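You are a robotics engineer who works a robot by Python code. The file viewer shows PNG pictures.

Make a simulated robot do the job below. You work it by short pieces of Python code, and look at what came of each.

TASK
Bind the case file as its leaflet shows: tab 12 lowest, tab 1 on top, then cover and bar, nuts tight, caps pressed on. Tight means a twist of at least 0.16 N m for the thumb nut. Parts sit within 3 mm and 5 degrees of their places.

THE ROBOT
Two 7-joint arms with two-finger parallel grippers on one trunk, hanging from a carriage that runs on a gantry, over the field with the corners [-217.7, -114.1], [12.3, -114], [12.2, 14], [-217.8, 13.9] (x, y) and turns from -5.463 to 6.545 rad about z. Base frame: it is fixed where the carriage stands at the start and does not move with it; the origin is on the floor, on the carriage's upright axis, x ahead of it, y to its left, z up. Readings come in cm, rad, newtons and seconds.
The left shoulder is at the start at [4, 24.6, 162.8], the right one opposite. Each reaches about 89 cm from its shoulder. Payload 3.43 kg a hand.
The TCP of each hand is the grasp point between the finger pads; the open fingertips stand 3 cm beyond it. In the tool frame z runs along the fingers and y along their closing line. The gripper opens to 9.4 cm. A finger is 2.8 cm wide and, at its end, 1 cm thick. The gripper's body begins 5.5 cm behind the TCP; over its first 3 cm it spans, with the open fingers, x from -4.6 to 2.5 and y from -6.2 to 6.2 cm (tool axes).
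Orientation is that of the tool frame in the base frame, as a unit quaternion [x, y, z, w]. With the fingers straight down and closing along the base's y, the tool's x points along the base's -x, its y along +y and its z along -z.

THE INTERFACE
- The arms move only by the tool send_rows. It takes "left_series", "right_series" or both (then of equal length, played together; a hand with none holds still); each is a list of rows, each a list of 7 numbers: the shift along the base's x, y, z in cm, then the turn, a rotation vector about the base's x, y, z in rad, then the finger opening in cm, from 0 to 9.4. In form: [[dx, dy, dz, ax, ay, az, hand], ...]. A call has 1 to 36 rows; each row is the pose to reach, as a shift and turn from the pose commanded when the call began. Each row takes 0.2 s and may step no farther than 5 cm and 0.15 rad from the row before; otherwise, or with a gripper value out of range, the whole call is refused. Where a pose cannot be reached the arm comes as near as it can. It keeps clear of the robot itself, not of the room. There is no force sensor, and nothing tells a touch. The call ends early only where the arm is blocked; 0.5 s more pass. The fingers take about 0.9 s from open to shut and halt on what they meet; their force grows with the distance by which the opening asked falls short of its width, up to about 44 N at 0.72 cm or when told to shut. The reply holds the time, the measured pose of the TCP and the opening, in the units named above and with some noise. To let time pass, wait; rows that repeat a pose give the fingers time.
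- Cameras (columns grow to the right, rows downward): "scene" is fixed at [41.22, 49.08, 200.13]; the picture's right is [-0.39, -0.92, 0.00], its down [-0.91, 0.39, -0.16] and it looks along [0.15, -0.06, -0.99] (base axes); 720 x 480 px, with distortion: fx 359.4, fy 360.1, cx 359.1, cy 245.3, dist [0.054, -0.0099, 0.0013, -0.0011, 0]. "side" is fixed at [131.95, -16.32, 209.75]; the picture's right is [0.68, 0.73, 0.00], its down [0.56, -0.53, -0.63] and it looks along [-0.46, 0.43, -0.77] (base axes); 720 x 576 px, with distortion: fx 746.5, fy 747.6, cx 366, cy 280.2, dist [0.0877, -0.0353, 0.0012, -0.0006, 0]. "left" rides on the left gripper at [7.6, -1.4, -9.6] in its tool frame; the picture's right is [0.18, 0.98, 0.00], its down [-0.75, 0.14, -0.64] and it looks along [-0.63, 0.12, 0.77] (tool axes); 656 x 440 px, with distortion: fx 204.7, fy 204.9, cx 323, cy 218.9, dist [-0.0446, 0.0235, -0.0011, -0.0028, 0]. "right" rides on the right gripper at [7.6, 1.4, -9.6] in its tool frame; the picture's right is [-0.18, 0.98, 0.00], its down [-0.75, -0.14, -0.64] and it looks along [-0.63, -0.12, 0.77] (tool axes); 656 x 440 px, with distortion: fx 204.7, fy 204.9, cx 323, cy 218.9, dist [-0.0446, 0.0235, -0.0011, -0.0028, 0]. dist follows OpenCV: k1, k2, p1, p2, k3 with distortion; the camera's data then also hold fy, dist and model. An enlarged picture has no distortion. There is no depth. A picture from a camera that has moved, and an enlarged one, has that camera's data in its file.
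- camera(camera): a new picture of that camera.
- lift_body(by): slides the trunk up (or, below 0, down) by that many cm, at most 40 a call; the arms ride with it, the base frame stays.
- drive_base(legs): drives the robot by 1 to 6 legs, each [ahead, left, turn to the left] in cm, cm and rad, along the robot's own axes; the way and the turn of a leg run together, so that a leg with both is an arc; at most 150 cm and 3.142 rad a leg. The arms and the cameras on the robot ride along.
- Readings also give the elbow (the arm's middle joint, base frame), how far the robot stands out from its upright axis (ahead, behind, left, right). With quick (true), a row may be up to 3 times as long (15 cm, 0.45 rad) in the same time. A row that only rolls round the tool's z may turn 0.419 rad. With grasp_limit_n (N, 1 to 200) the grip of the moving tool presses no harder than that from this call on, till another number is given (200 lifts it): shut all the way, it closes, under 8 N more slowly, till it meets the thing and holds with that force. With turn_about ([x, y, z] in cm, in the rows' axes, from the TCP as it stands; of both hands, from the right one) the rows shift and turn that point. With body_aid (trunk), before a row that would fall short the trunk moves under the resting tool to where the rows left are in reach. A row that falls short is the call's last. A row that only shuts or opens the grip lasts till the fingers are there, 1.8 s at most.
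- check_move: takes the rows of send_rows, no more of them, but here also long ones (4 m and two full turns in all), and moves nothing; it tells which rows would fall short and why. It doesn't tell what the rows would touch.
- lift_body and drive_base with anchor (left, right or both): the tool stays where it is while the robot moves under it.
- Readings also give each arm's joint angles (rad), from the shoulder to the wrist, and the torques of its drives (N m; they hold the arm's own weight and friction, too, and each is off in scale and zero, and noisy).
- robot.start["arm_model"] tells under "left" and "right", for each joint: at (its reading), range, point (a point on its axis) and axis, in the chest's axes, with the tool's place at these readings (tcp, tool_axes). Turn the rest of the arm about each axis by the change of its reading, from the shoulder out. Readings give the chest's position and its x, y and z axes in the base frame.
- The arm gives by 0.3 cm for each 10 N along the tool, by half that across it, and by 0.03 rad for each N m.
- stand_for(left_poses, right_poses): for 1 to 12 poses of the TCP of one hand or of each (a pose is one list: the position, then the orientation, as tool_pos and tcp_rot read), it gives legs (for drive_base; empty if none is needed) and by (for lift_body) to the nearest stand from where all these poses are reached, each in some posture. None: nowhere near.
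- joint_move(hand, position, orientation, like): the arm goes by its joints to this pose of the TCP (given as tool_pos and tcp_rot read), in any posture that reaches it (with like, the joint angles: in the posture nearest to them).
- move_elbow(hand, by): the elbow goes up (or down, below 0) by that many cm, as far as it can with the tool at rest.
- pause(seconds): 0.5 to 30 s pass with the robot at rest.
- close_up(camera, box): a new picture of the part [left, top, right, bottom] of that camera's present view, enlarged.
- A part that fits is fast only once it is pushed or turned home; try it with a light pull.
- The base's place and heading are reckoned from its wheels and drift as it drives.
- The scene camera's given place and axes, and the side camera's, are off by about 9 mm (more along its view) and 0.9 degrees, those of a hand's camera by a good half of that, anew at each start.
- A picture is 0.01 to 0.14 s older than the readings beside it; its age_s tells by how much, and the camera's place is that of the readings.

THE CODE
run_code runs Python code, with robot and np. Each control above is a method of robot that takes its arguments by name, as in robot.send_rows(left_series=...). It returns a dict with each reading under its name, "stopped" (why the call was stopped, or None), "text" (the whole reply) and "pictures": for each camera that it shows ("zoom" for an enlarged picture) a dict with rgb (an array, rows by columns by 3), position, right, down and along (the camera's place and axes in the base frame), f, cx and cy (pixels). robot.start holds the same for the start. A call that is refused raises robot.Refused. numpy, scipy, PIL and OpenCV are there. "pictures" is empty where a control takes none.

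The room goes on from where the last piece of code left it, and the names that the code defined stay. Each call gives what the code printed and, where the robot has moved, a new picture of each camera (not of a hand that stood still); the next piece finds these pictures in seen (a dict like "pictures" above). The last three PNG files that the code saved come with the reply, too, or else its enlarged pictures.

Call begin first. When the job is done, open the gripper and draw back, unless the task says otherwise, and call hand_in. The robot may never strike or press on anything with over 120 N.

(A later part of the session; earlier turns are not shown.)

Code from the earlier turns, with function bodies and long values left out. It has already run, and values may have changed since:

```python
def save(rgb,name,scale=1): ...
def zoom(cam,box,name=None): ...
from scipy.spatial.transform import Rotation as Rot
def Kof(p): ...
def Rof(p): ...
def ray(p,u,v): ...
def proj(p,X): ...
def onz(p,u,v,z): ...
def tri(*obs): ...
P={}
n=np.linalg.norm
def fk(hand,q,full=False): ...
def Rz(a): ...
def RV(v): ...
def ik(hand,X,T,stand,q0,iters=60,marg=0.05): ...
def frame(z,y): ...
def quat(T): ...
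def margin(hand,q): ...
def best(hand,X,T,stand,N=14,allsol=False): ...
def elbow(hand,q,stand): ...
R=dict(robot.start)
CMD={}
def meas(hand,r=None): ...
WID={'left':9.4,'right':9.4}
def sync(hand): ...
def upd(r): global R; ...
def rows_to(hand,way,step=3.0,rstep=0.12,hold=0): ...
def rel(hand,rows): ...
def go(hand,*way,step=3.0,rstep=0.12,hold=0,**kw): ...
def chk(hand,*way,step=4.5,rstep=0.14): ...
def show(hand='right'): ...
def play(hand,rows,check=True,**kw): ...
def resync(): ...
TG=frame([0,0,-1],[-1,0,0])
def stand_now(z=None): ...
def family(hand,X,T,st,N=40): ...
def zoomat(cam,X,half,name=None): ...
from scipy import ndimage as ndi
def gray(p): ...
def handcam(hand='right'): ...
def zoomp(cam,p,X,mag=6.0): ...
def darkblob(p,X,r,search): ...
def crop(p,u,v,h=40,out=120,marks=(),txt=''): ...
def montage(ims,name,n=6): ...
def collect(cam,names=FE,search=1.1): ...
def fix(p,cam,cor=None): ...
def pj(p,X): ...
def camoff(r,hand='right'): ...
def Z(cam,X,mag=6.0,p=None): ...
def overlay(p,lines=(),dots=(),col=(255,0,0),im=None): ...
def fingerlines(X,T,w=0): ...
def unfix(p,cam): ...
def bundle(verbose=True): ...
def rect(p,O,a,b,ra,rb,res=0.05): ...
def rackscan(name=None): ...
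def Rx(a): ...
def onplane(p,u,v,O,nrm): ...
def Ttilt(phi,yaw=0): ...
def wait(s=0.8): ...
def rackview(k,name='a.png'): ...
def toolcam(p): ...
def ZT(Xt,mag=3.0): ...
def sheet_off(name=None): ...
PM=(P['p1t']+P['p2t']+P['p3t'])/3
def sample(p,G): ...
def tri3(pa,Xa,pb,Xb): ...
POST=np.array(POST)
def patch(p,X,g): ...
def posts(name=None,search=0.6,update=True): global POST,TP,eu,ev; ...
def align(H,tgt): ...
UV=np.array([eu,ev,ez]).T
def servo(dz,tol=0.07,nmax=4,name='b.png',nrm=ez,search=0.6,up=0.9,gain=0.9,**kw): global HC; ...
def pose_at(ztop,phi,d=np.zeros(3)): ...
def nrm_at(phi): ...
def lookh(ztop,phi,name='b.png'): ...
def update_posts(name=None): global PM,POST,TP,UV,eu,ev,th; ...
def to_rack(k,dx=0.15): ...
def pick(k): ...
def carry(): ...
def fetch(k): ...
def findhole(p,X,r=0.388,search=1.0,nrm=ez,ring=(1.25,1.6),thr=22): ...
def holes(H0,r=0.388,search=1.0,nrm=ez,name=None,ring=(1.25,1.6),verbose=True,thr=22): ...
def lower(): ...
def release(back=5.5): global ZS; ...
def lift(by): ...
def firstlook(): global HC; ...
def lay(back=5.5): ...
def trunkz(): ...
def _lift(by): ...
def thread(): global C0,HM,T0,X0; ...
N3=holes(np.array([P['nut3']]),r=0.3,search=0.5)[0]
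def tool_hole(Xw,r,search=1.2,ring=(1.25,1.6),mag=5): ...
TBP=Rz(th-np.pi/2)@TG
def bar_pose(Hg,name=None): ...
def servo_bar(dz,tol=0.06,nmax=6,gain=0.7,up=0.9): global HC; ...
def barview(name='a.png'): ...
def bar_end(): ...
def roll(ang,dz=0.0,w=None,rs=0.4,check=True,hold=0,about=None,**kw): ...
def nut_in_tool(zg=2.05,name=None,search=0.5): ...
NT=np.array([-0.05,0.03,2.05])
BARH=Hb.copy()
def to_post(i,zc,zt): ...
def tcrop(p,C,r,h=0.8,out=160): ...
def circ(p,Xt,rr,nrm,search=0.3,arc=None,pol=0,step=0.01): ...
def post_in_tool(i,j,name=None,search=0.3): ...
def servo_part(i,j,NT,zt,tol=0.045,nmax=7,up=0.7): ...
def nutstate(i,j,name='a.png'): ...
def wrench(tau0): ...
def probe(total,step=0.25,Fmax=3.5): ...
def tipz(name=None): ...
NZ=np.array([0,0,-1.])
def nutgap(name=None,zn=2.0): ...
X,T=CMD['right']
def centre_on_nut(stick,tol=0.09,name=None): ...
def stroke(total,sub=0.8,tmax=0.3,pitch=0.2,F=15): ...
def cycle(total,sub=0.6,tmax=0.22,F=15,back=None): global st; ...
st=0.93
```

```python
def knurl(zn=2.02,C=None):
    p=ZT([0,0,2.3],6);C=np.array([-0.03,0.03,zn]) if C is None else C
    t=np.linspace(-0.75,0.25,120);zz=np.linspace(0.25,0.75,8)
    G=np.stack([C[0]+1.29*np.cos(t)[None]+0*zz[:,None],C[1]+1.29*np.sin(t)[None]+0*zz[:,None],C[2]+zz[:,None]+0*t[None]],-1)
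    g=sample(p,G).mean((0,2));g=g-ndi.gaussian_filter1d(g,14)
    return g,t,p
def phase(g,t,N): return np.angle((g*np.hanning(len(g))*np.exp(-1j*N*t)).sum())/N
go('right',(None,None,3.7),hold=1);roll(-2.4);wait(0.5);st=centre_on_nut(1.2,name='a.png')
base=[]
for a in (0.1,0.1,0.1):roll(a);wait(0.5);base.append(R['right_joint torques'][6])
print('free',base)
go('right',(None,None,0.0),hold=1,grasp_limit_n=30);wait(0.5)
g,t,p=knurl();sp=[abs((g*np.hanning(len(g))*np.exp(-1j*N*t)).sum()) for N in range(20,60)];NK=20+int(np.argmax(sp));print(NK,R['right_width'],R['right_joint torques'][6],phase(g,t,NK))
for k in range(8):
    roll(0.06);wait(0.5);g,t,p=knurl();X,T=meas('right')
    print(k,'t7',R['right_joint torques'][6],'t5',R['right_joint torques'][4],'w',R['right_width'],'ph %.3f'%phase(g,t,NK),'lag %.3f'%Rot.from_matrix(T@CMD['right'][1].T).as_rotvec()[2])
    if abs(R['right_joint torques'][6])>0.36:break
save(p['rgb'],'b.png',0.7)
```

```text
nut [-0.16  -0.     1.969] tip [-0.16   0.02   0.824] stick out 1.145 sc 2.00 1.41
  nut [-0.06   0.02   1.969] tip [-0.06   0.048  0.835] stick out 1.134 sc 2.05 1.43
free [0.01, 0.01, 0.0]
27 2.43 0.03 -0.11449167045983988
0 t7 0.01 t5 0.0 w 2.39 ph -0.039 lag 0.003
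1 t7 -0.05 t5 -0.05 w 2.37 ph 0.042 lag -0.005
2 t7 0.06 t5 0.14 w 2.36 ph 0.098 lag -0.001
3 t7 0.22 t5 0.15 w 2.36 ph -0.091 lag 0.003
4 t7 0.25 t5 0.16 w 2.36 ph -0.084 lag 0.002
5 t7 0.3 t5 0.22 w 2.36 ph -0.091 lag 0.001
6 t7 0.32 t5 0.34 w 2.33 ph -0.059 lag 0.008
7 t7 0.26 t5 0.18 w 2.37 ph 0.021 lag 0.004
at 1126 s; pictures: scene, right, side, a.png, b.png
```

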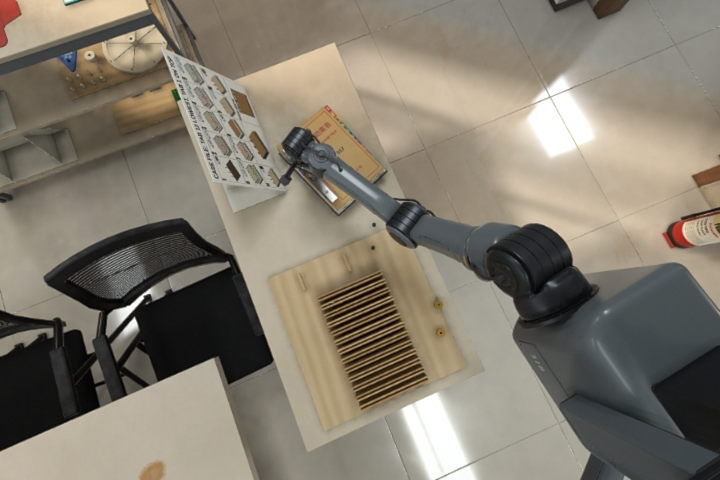

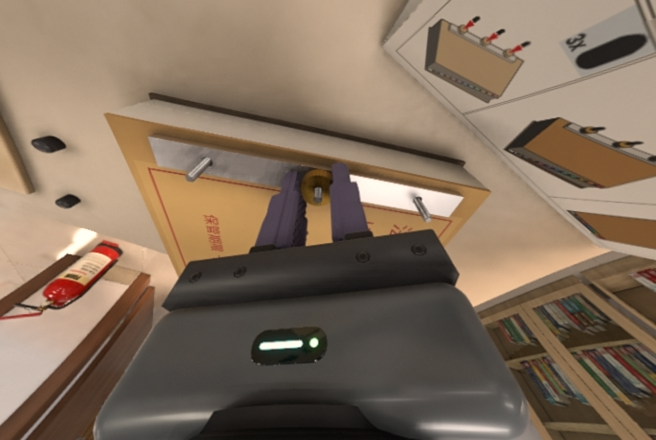

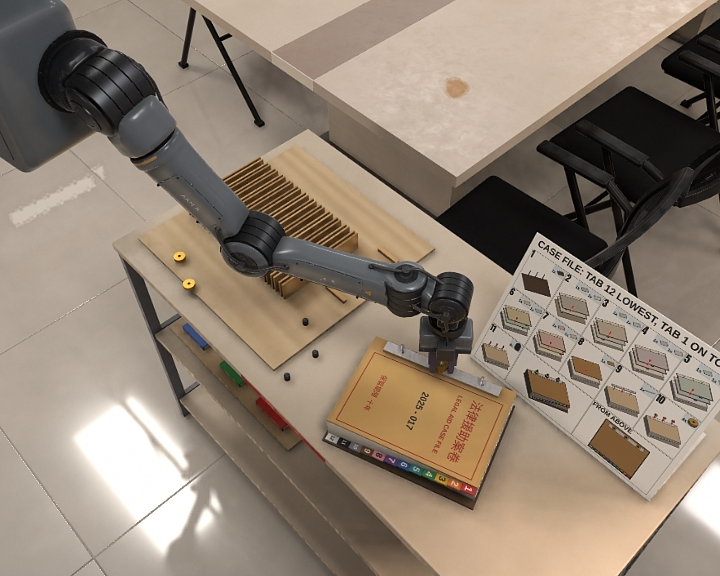

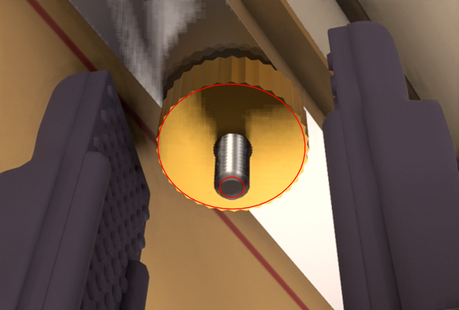

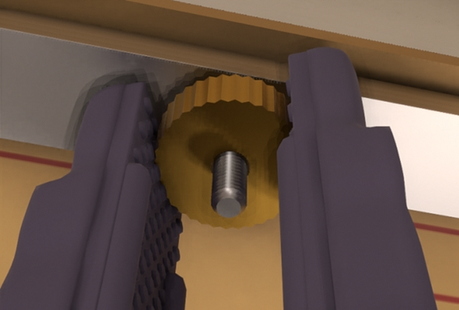

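```python
go('right',(None,None,3.8),hold=1);wait(0.5);nutgap()
X,T=CMD['right'];go('right',(X+[0,0,4.2],T),step=1.0)
def unroll(Tt):
    # wind the wrist back to the natural side, by q5+q7
    X,T=CMD['right'];a=Rot.from_matrix(T.T@Tt).as_rotvec()[2];q=R['right_joint angles'];s=q[4]+q[6]
    a=min([a-2*np.pi,a,a+2*np.pi],key=lambda b:abs(s+b))
    if abs(a)>0.02:roll(a)
unroll(TBP);lift(158-trunkz())
go('right',([76,45,107],TBP),([55,40,100],Rz(-0.6)@TG),step=3);wait(0.6);show()
a=Z('side',PM,6);save(a['rgb'],'a.png');o=posts('b.png')
N2=holes(np.array([P['nut2']]),r=0.33,search=0.6)[0];N3=holes(np.array([N3]),r=0.33,search=0.6)[0]
```

```text
nut [-0.06  0.02  2.  ] tip [-0.06  -0.014  0.823] stick out 1.177 sc 1.87 1.32
right pos [ 54.86  39.83 100.02] cmd [ 55.  40. 100.] drot [ 0.001 -0.002  0.001] w 3.79 q [-0.211, -0.204, 1.023, 1.792, -0.873, -1.471, 0.572] elbow [32.9, 14.98, 124.83] chest [12.31, 13.58, 157.99] t 1137.1
  post 0 [-0.015  0.03 ] [-0.03   0.045] [0.96 0.85]
  post 1 [0.165 0.48 ] [-0.03  0.03] [0.79 0.84]
  post 2 [-0.015  0.015] [-0.03   0.045] [0.97 0.71]
  hole [30.281 26.086 81.977] [0.0, 0.0] r 0.334 0.328 q 1.00 1.00
  hole [22.156 29.186 81.982] [0.0, 0.0] r 0.333 0.327 q 1.00 1.00
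at 1137 s; pictures: scene, right, left, side, a.png, b.png
```

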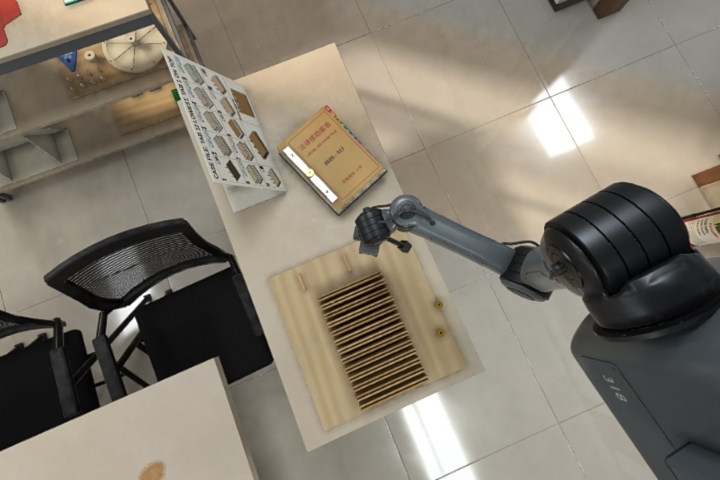

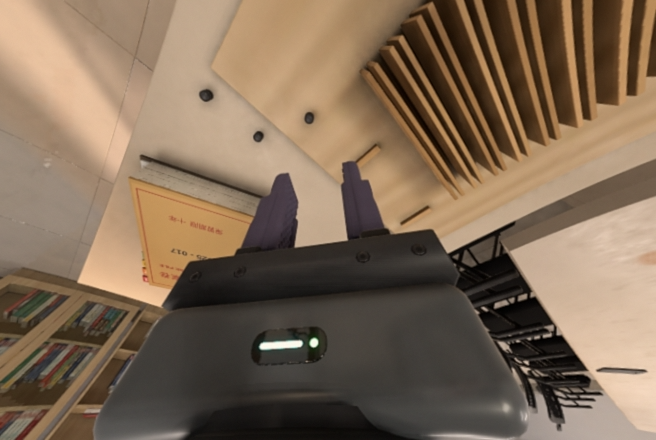

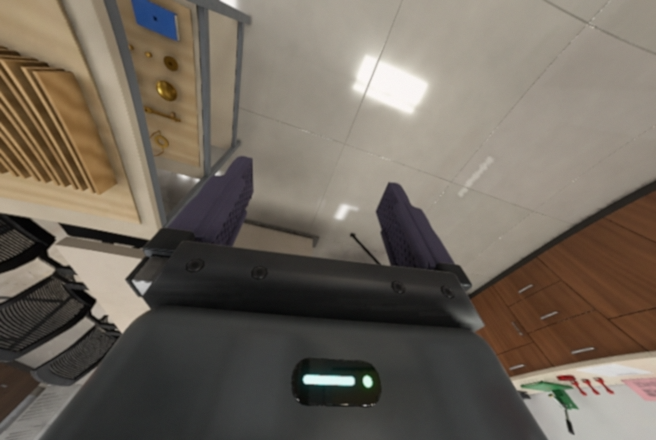

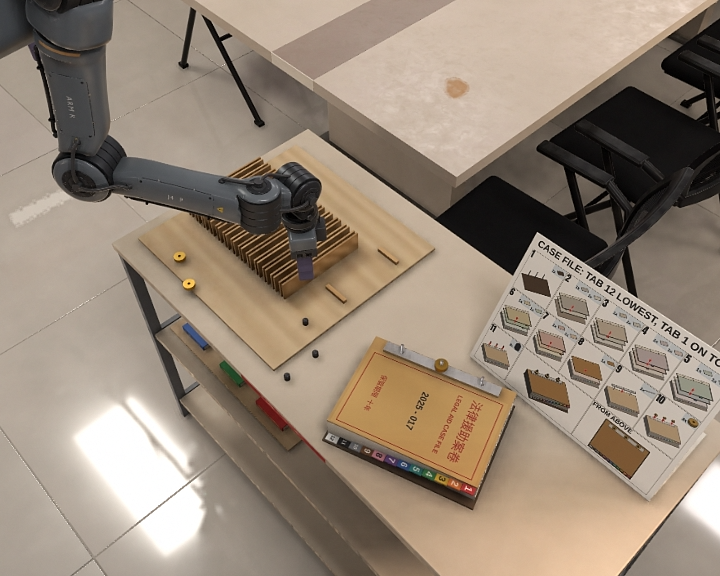

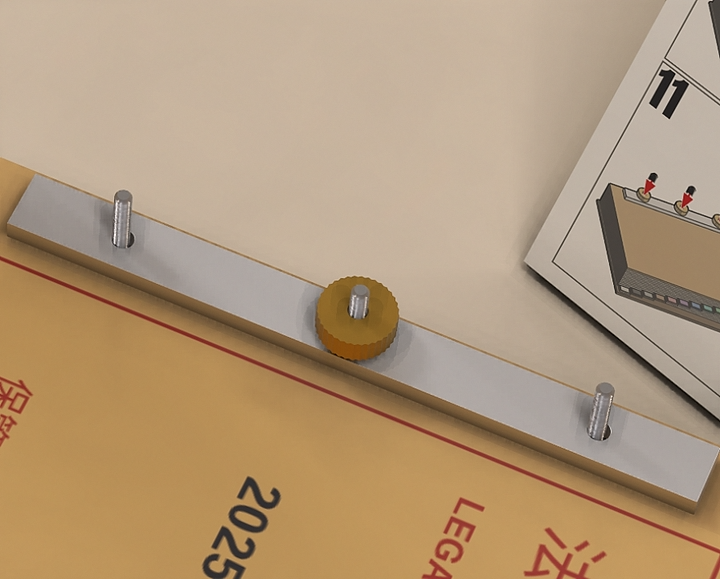

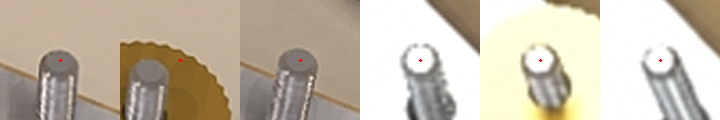

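```python
def update_all():
    global BARH
    update_posts()
    H=holes(POST[[0,2]]+[0,0,-2.55],r=0.37,search=0.3,verbose=False);BARH=np.array([H[0],H.mean(0),H[1]]);print((BARH-POST)@UV)
update_all()
for way in ([([42,30,96],TG),([N2[0],N2[1],90],TG)],[([42,30,96],Rz(-0.3)@TG),([N2[0],N2[1],90],Rz(-0.3)@TG)],[([42,30,96],Rz(0.4)@TG),([N2[0],N2[1],90],Rz(0.6)@TG)]):
    print(chk('right',*way))
family('right',[N2[0],N2[1],84],TG,stand_now(),20);print();family('right',[N3[0],N3[1],84],TG,stand_now(),20)
```

```text
posts shift [-0.022  0.027 -0.001] res 0.011 n 4
[[ 0.072  0.007 -2.561]
 [ 0.07   0.021 -2.545]
 [ 0.064  0.043 -2.558]]
every row is in reach
every row is in reach
every row is in reach
   0.88 [ 0.218  0.673 -1.688  1.493 -0.207 -0.792  1.948] [ 53.879  29.203 130.165]
   1.02 [ 0.025  0.678 -1.418  1.494 -0.177 -0.818  1.718] [ 54.637  24.661 129.678]
   0.92 [-0.229  0.615 -1.058  1.496 -0.118 -0.845  1.383] [ 54.02   18.183 129.168]
   0.66 [-0.495  0.416 -0.633  1.498 -0.009 -0.863  0.885] [ 49.778   9.806 128.86 ]
   0.53 [-0.626  0.167 -0.329  1.497  0.094 -0.852  0.428] [ 43.094   4.424 129.049]
   0.12 [-0.656 -0.285  0.123  1.493  0.21  -0.788 -0.287] [ 29.44    2.395 130.247]

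   0.9 [ 0.159  0.496 -1.469  1.398 -0.332 -0.891  1.879] [ 48.695  27.948 127.162]
   0.41 [-0.508  0.008 -0.415  1.4    0.312 -0.903  0.26 ] [ 37.062   6.932 126.985]
   0.22 [-0.548 -0.177 -0.219  1.392  0.399 -0.836 -0.067] [ 31.573   5.44  128.036]
   0.05 [-0.552 -0.349 -0.029  1.388  0.439 -0.766 -0.34 ] [ 26.512   5.446 129.26 ]
at 1137 s; pictures: scene, side, 1748_zoom.png, 1749_zoom.png, 1750_zoom.png
```

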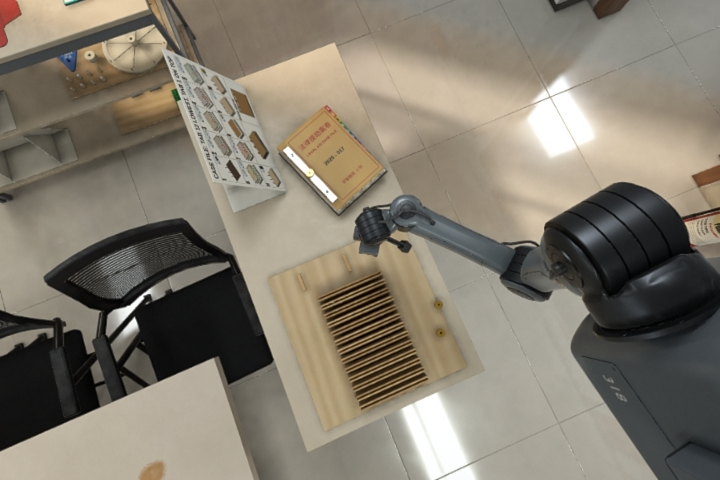

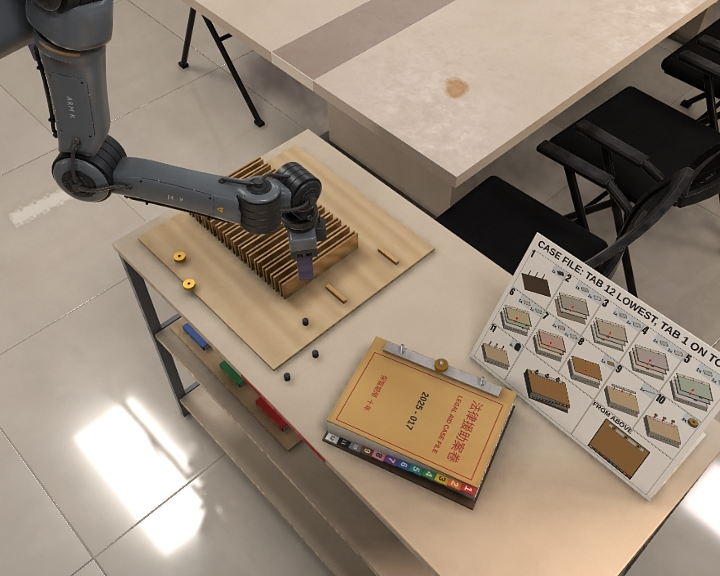

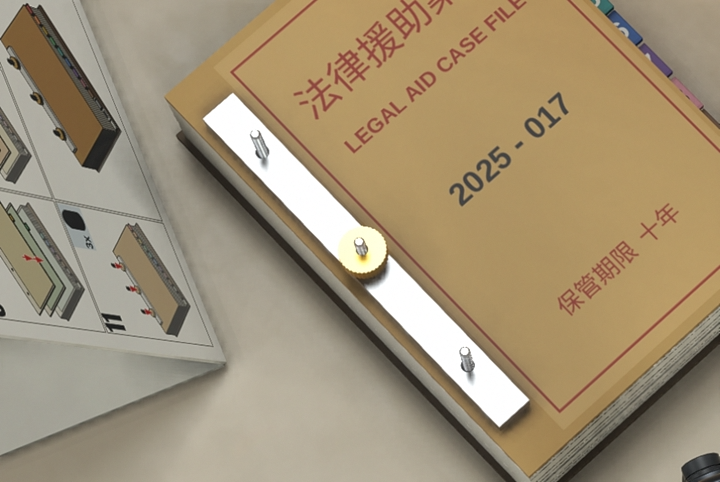

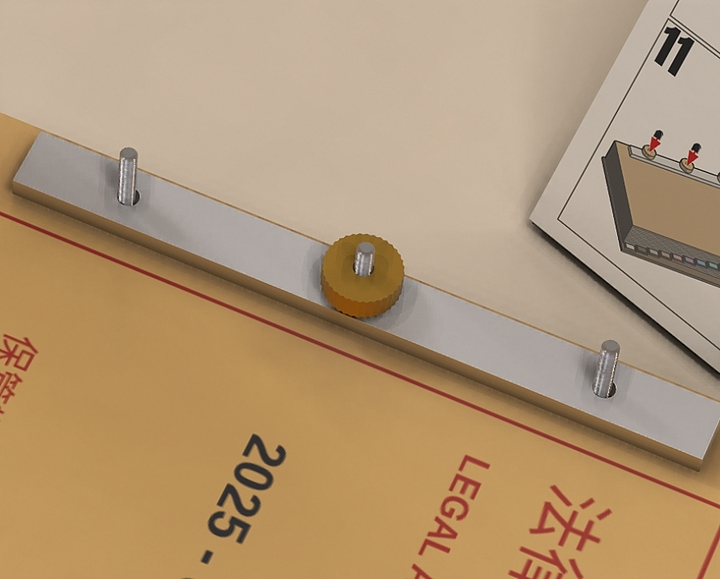

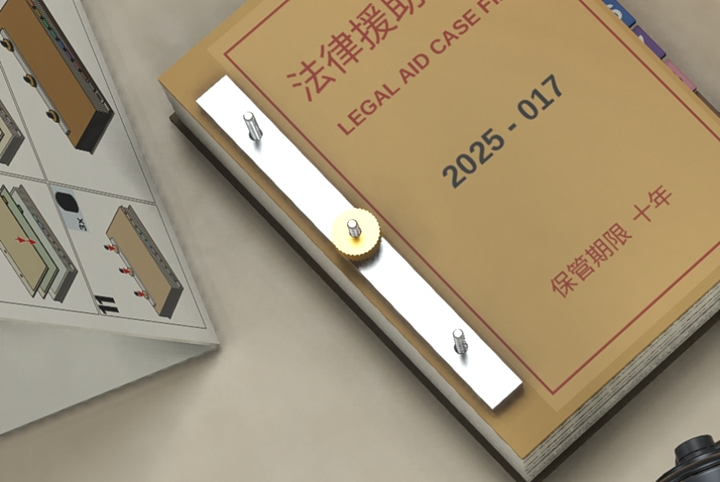

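```python
def pick_nut(N,T):
    global NT
    go('right',([N[0],N[1],89],T,3.8),step=3);wait(0.5)
    for z in (86.0,84.6):
        f=tool_hole(N,0.33,1.2 if z>85 else 0.5);print('  see',f[1],round(f[2],2))
        if f[2]<0.7:raise RuntimeError('nut not seen')
        X,T=CMD['right'];X=X+T@np.r_[f[1][:2]-[-0.03,0.03],0]*0.8;go('right',([X[0],X[1],z],T),step=0.8);wait(0.5)
    f=tool_hole(N,0.33,0.5);print('  see',f[1],round(f[2],2))
    X,T=CMD['right'];X=X+T@np.r_[f[1][:2]-[-0.03,0.03],0]*0.6;go('right',([X[0],X[1],84.0],T),step=0.4);wait(0.5)
    go('right',(None,None,0.0),hold=2,grasp_limit_n=15);zn=R['right_tool_pos'][2]-82.0-0.03
    X,T=CMD['right'];go('right',(X+[0,0,6],T),step=1.0);wait(0.5)
    f=nut_in_tool(zn,'a.png');NT=f[0];print('NT',f,R['right_width']);show()
go('right',([42,30,96],TG));pick_nut(N2,TG)
```

```text
see [-0.253  0.072  7.002] 1.0
  see [0.056 0.022 3.953] 0.4
Traceback (most recent call last):
  File "code88", line 13, in <module>
    go('right',([42,30,96],TG));pick_nut(N2,TG)
                                ~~~~~~~~^^^^^^^
  File "code88", line 6, in pick_nut
    if f[2]<0.7:raise RuntimeError('nut not seen')
                ^^^^^^^^^^^^^^^^^^^^^^^^^^^^^^^^^^
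RuntimeError: nut not seen
at 1142 s; pictures: scene, right, side, 1760_zoom.png, 1764_zoom.png
```

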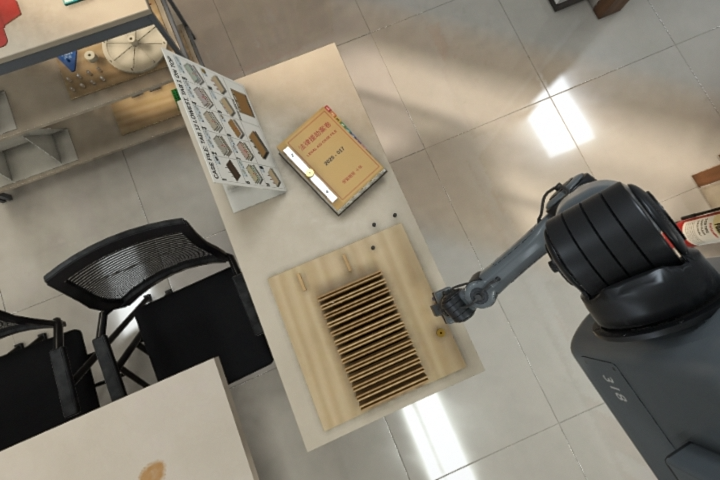

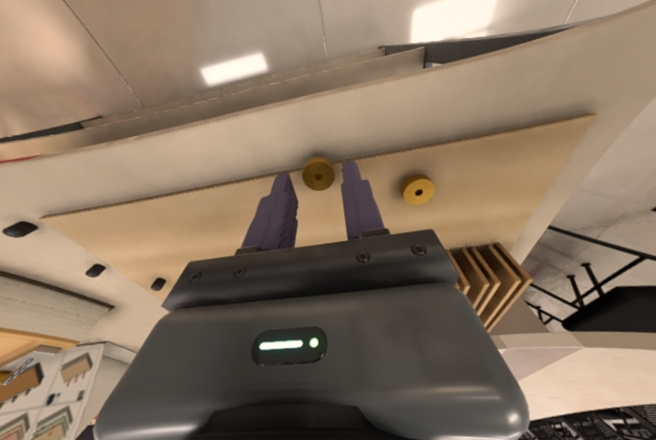

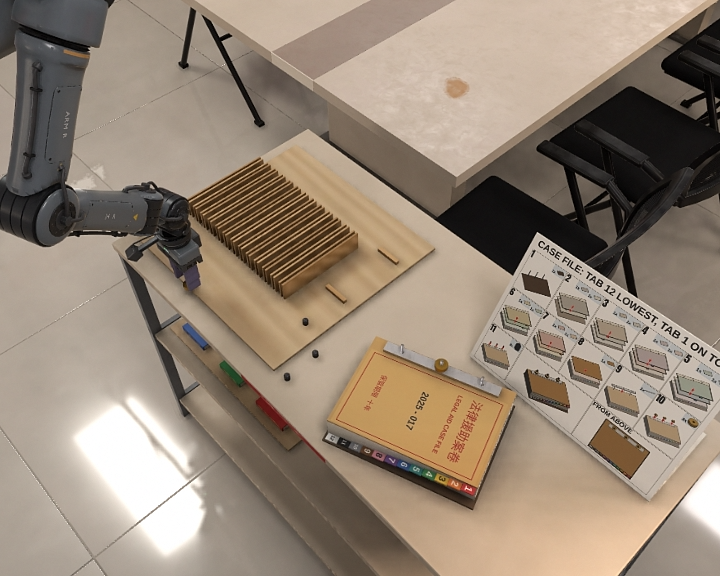

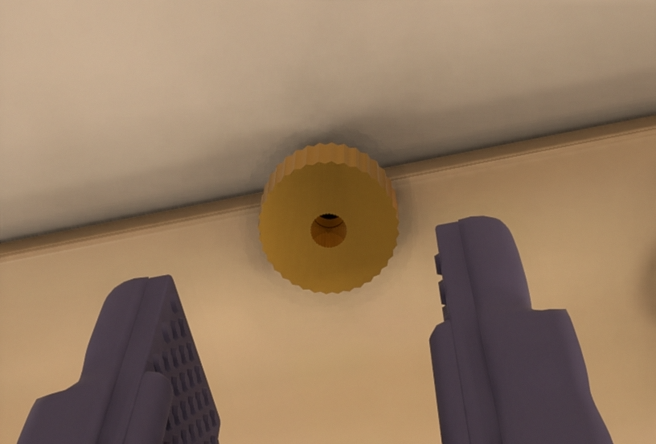

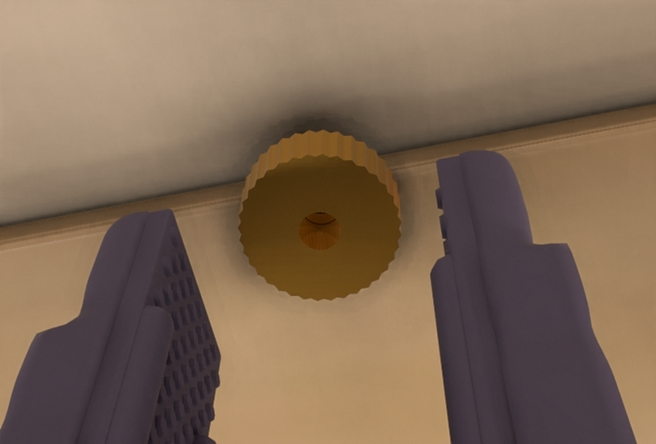

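```python
def nut_see(zn,search=0.35,c=(0,0),name=None):
    Xt=np.array([c[0],c[1],zn]);p=ZT(Xt,6)
    Co,s0=circ(p,Xt,[1.26,1.3],NZ,search,arc=lambda c,s:(c<-0.6)|((c>0.7)&(s<0.4)),step=0.02)
    C,s=circ(p,Co,[0.335],NZ,0.12)
    if name:save(tcrop(p,C,0.335,1.6,300),name)
    print('  nut outer',Co[:2],'hole',C,'sc %.2f %.2f'%(s0,s));return C
def grab_nut():
    global NT
    for z,g in ((84.6,0.7),(84.0,0.6)):
        C=nut_see(R['right_tool_pos'][2]-82.0)
        X,T=CMD['right'];X=X+T@np.r_[C[:2]-[-0.03,0.03],0]*g;go('right',([X[0],X[1],z],T),step=0.5);wait(0.5)
    go('right',(None,None,0.0),hold=2,grasp_limit_n=15);zn=R['right_tool_pos'][2]-82.0-0.03
    X,T=CMD['right'];go('right',(X+[0,0,6],T),step=1.0);wait(0.5)
    NT=nut_see(zn,name='a.png');print('NT',NT,R['right_width']);show()
grab_nut()
```

```text
nut outer [0.05 0.03] hole [0.06 0.01 3.93] sc 2.24 1.72
  nut outer [-0.17  0.05] hole [-0.16  0.01  2.79] sc 1.88 1.90
  nut outer [0.05 0.03] hole [0.04 0.04 1.99] sc 2.04 1.12
NT [0.04 0.04 1.99] 2.49
right pos [30.37 26.16 90.09] cmd [30.274 26.28  90.   ] drot [-0.003 -0.003 -0.006] w 2.49 q [-0.759, 0.129, -0.265, 1.754, 0.168, -0.984, 0.283] elbow [42.55, 0.34, 131.44] chest [12.31, 13.58, 157.99] t 1149.0
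at 1149 s; pictures: scene, right, side, a.png
```

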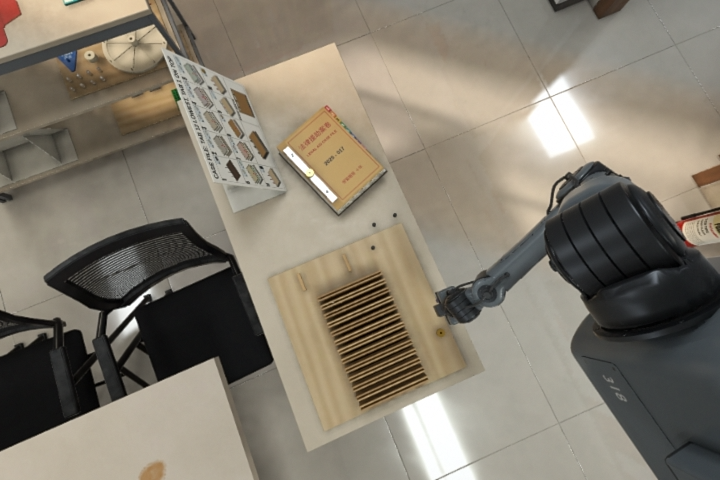

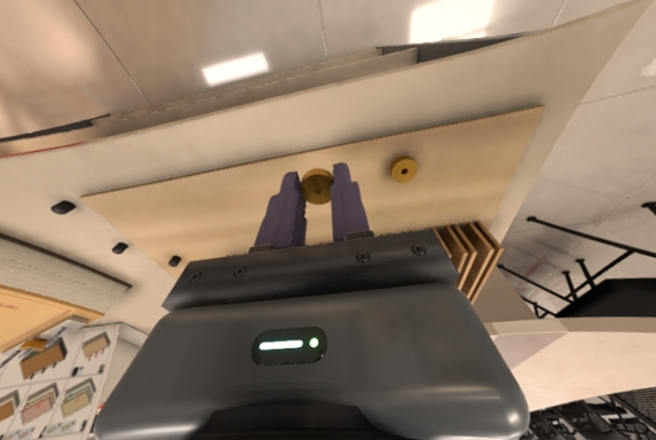

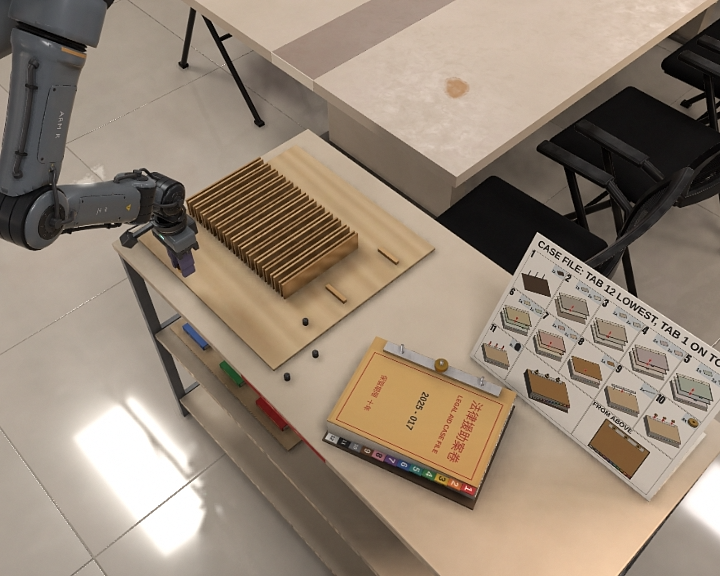

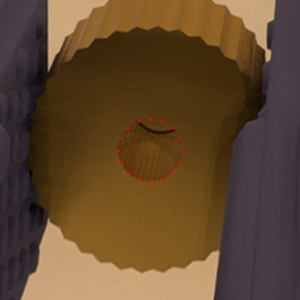

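```python
go('right',([42,30,96],TG),([55,40,100],Rz(-0.6)@TG),step=3)
to_post(2,130,93.4);show()
if servo_part(2,1,NT,NT[2]+1.68):
    tau0=probe(2.9,0.25,2.5);nutgap('a.png')
```

```text
right pos [92.95 50.63 93.32] cmd [92.866 50.882 93.4  ] drot [ 0.002  0.002 -0.005] w 2.49 q [0.384, 0.859, 1.155, 0.749, -0.527, -1.682, 0.578] elbow [62.02, 33.27, 111.69] chest [12.18, 13.51, 130.03] t 1160.5
  d own [ 0.08 -0.03] d nb [ 0.04 -0.04] sc 1.84 2.17 corr [0.028 0.05  0.078 0.001]
 err [-0.012  0.177  0.892] tilt [0.002 0.002]
  d own [0.03 0.01] d nb [ 0.09 -0.01] sc 1.76 2.18 corr [ 0.087  0.009 -0.113  0.002]
 err [ 0.016 -0.044  0.141] tilt [0.002 0.002]
  d own [0.03 0.08] d nb [0.03 0.07] sc 1.78 2.22 corr [ 0.056 -0.065 -0.     0.001]
 err [ 0.04   0.065 -0.086] tilt [0.002 0.002]
  d own [-0.02  0.05] d nb [-0.03  0.03] sc 1.77 2.16 corr [-0.011 -0.055  0.018  0.002]
 err [ 0.039 -0.011  0.072] tilt [0.002 0.002]
cmd 92.30 meas 92.39 F [-0.3  0.4  0.2]
cmd 92.05 meas 92.08 F [-0.8  0.9  0.6]
cmd 91.80 meas 91.82 F [-0.4  0.8  0.1]
cmd 91.55 meas 91.61 F [-0.2  0.7 -0.6]
cmd 91.30 meas 91.28 F [-0.   0.4 -0.5]
cmd 91.05 meas 90.99 F [-0.3  0.4  0.6]
cmd 90.80 meas 90.86 F [ 0.2  0.4 -0.1]
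cmd 90.55 meas 90.71 F [ 0.4  0.5 -0.4]
cmd 90.30 meas 90.31 F [-0.   0.7  0.2]
cmd 90.05 meas 90.22 F [-2.9  1.1  3.1]
  nut [ 0.06 -0.    2.  ] tip [0.06  0.043 1.207] stick out 0.793 sc 1.95 1.67
at 1177 s; pictures: scene, right, left, side, b.png, a.png
```

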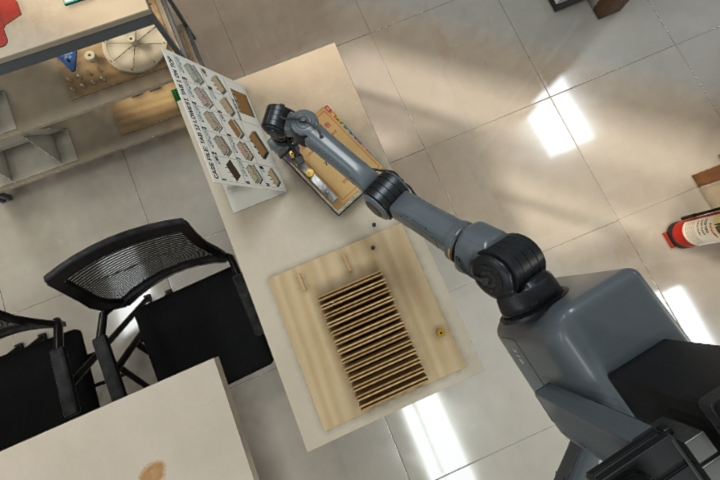

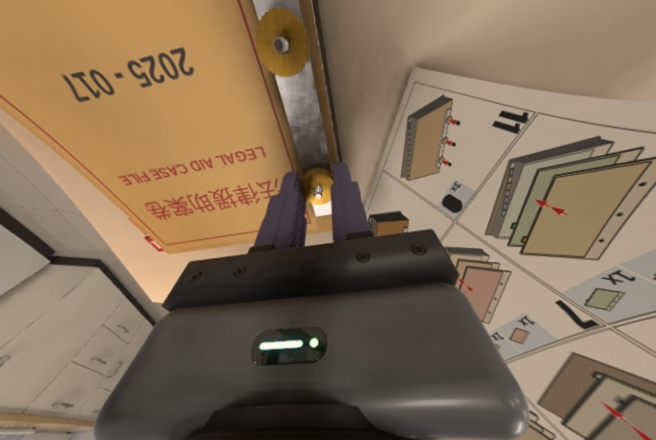

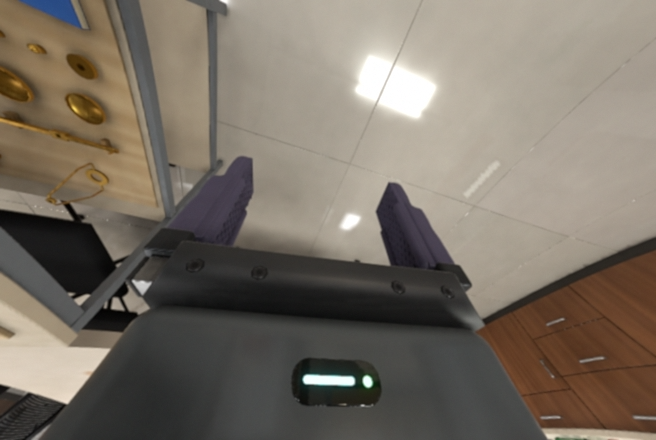

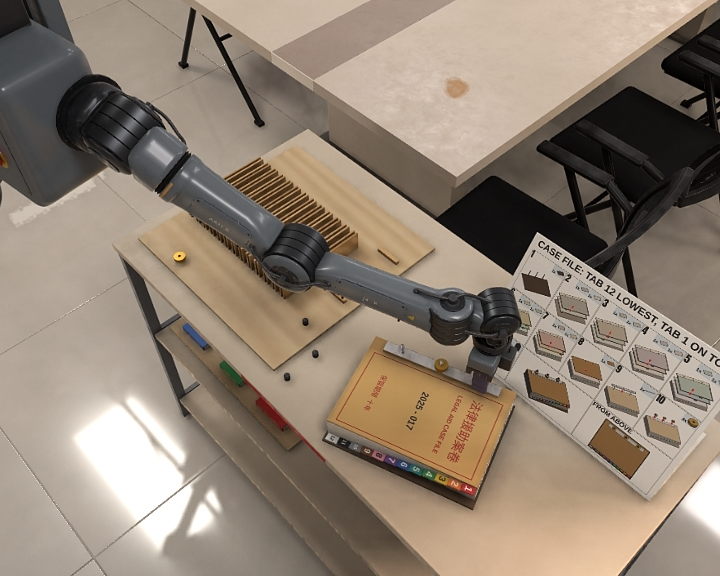

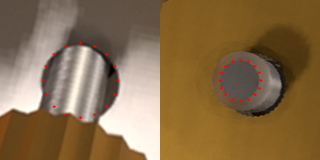

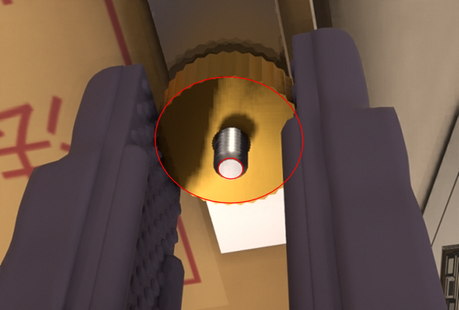

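```python
def rollok(a):
    X,T=CMD['right'];m=int(np.ceil(abs(a)/0.4));return robot.check_move(right_series=[[0,0,0]+list(map(float,T[:,2]*a*i/m))+[WID['right']] for i in range(1,m+1)])['text']
print(rollok(2.6),rollok(-1.8),rollok(-2.4))
X,T=CMD['right'];go('right',(X-[0,0,0.07],T));st=0.79
a=stroke(2.4,0.6,0.22,0.1);st+=a*0.016
for k in range(3):
    a=cycle(4.0,sub=0.8)
    if a<3.99:break
show();nutgap('b.png')
```

```text
every row is in reach every row is in reach every row is in reach
w 2.42 t0 -0.01 [(0.6, 0.08), (1.2, 0.04), (1.8, 0.06), (2.4, 0.01)] q [0.639, -1.539, 1.963]
  nut [-0.1   0.08  2.02] tip [-0.1    0.061  1.18 ] stick out 0.840 sc 2.01 1.21
w 2.32 t0 0.07 [(0.8, 0.02), (1.6, 0.06), (2.4, 0.02), (3.2, 0.02), (4.0, -0.02)] q [0.62, -1.541, 1.988]
  nut [-0.04  0.1   2.02] tip [-0.04   0.085  1.09 ] stick out 0.930 sc 2.03 1.18
w 2.35 t0 0.03 [(0.8, 0.07), (1.6, 0.02), (2.4, 0.02), (3.2, 0.06), (4.0, 0.04)] q [0.62, -1.545, 1.984]
  nut [-0.08  0.06  2.02] tip [-0.08   0.039  1.061] stick out 0.959 sc 1.97 1.19
w 2.36 t0 0.03 [(0.8, 0.03), (1.6, 0.04), (2.4, 0.05), (3.2, 0.04), (4.0, 0.05)] q [0.581, -1.548, 2.021]
right pos [92.9  50.75 89.98] cmd [92.785 51.035 89.799] drot [ 0.     0.    -0.009] w 2.36 q [0.513, 0.833, 0.934, 0.607, 0.581, -1.548, 2.021] elbow [60.84, 36.48, 112.56] chest [12.28, 13.46, 130.01] t 1217.0
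  nut [-0.08 -0.02  2.  ] tip [-0.08   0.017  0.997] stick out 1.003 sc 1.61 1.13
at 1217 s; pictures: scene, right, side, a.png, b.png
```

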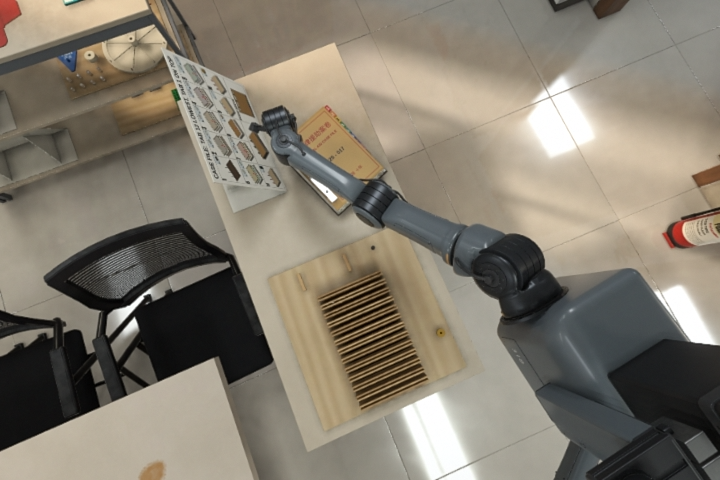

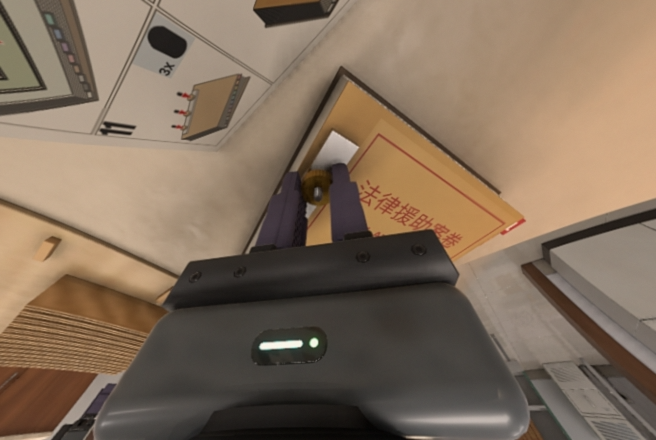

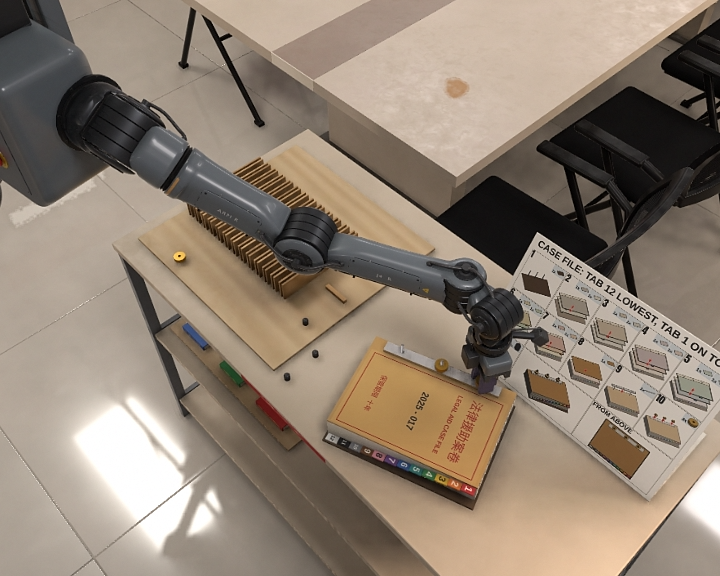

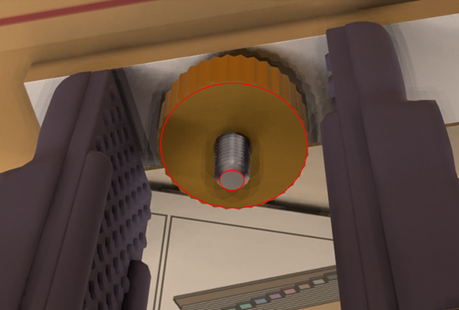

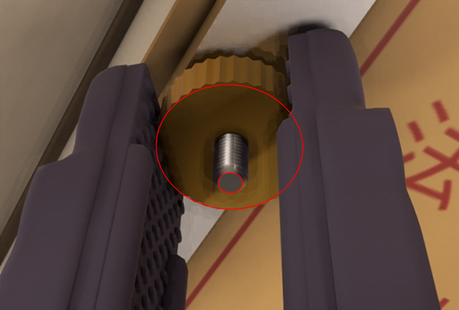

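```python
a=cycle(4.0,sub=0.8)
for k in range(3):
    a=cycle(4.0,sub=0.2,tmax=0.15,F=30)
    if a<3.99:break
print(R['right_joint torques']);nutgap('b.png')
```

```text
nut [-0.1   0.04  2.02] tip [-0.1    0.031  0.987] stick out 1.033 sc 2.01 1.21
w 2.36 t0 0.05 [(0.8, 0.07), (1.6, 0.07), (2.4, 0.04), (3.2, 0.06), (4.0, 0.08)] q [0.546, -1.548, 2.053]
  nut [-0.04  0.02  2.02] tip [-0.04   0.045  0.899] stick out 1.121 sc 2.05 1.21
w 2.32 t0 0.04 [(0.2, -0.02), (0.4, 0.04), (0.6, 0.04), (0.8, 0.03), (1.0, -0.02), (1.2, 0.07), (1.4, 0.03), (1.6, 0.05), (1.8, -0.01), (2.0, 0.02), (2.2, 0.06), (2.4, 0.04), (2.6, 0.0), (2.8, 0.0), (3.0, -0.01), (3.2, 0.07), (3.4, 0.02), (3.6, 0.0), (3.8, 0.06), (4.0, 0.04)] q [0.506, -1.555, 2.084]
  nut [-0.02  0.1   2.02] tip [-0.02   0.043  0.855] stick out 1.165 sc 1.96 1.22
w 2.32 t0 -0.01 [(0.2, 0.03), (0.4, 0.05), (0.6, 0.04), (0.8, 0.02), (1.0, 0.05), (1.2, 0.05), (1.4, 0.06), (1.6, -0.02), (1.8, 0.06), (2.0, 0.03), (2.2, 0.03), (2.4, 0.05), (2.6, 0.11), (2.8, 0.19)] q [-0.075, -1.6, 1.389]
[11.88, 14.46, 0.59, 8.95, 0.26, -0.59, 0.19]
  nut [-0.02  0.02  2.  ] tip [-0.02   0.023  0.836] stick out 1.164 sc 1.89 1.35
at 1262 s; pictures: scene, right, side, a.png, b.png
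```

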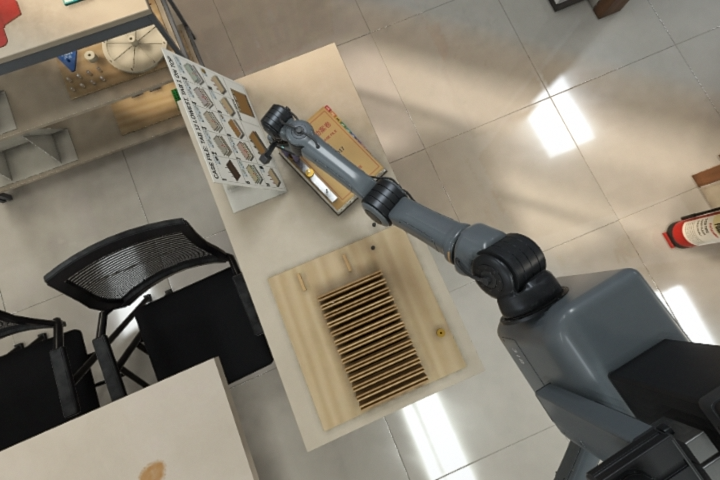

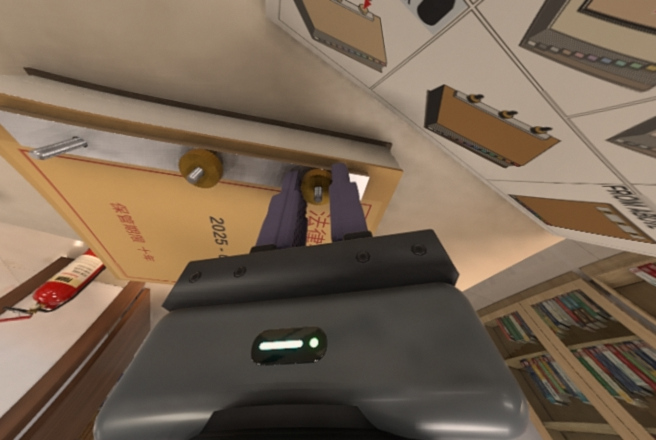

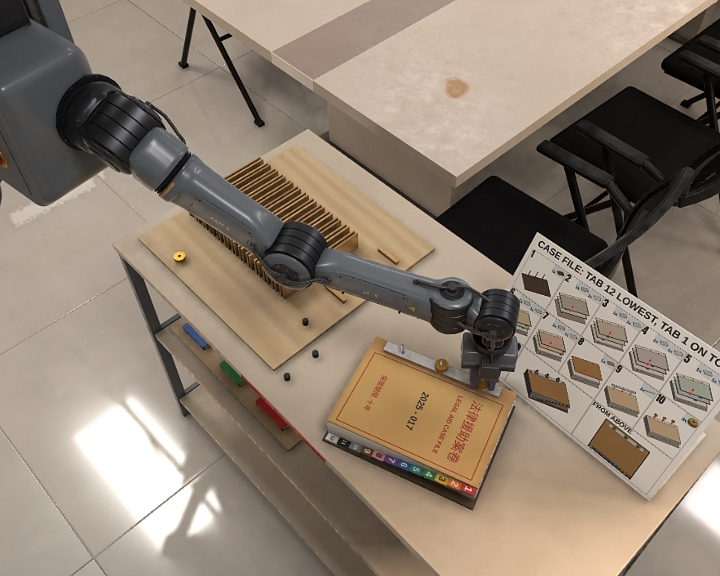

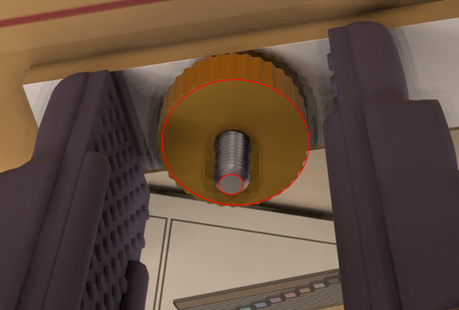

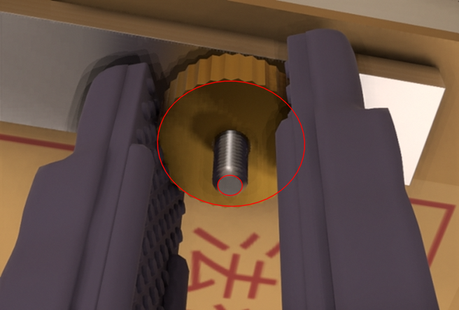

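```python
def tighten(target=0.29,nmax=12):
    g,t,p=knurl();print('start',R['right_joint torques'][6],'ph %.3f'%phase(g,t,NK));last=0
    for k in range(nmax):
        roll(0.05);wait(0.5);g,t,p=knurl();t7=R['right_joint torques'][6]
        print(k,'t7',t7,'w',R['right_width'],'ph %.3f'%phase(g,t,NK))
        if t7>=target+0.04 or (t7>=target and last>=target-0.04):return True
        last=t7
    return False
print(tighten())
go('right',(None,None,3.8),hold=1);wait(0.5);nutgap('a.png')
```

```text
start 0.19 ph -0.024
0 t7 0.24 w 2.32 ph -0.027
1 t7 0.25 w 2.32 ph -0.029
2 t7 0.27 w 2.32 ph -0.033
3 t7 0.39 w 2.33 ph -0.016
True
  nut [0.   0.06 2.  ] tip [0.    0.047 0.806] stick out 1.194 sc 2.16 1.27
at 1269 s; pictures: scene, right, side, a.png
```

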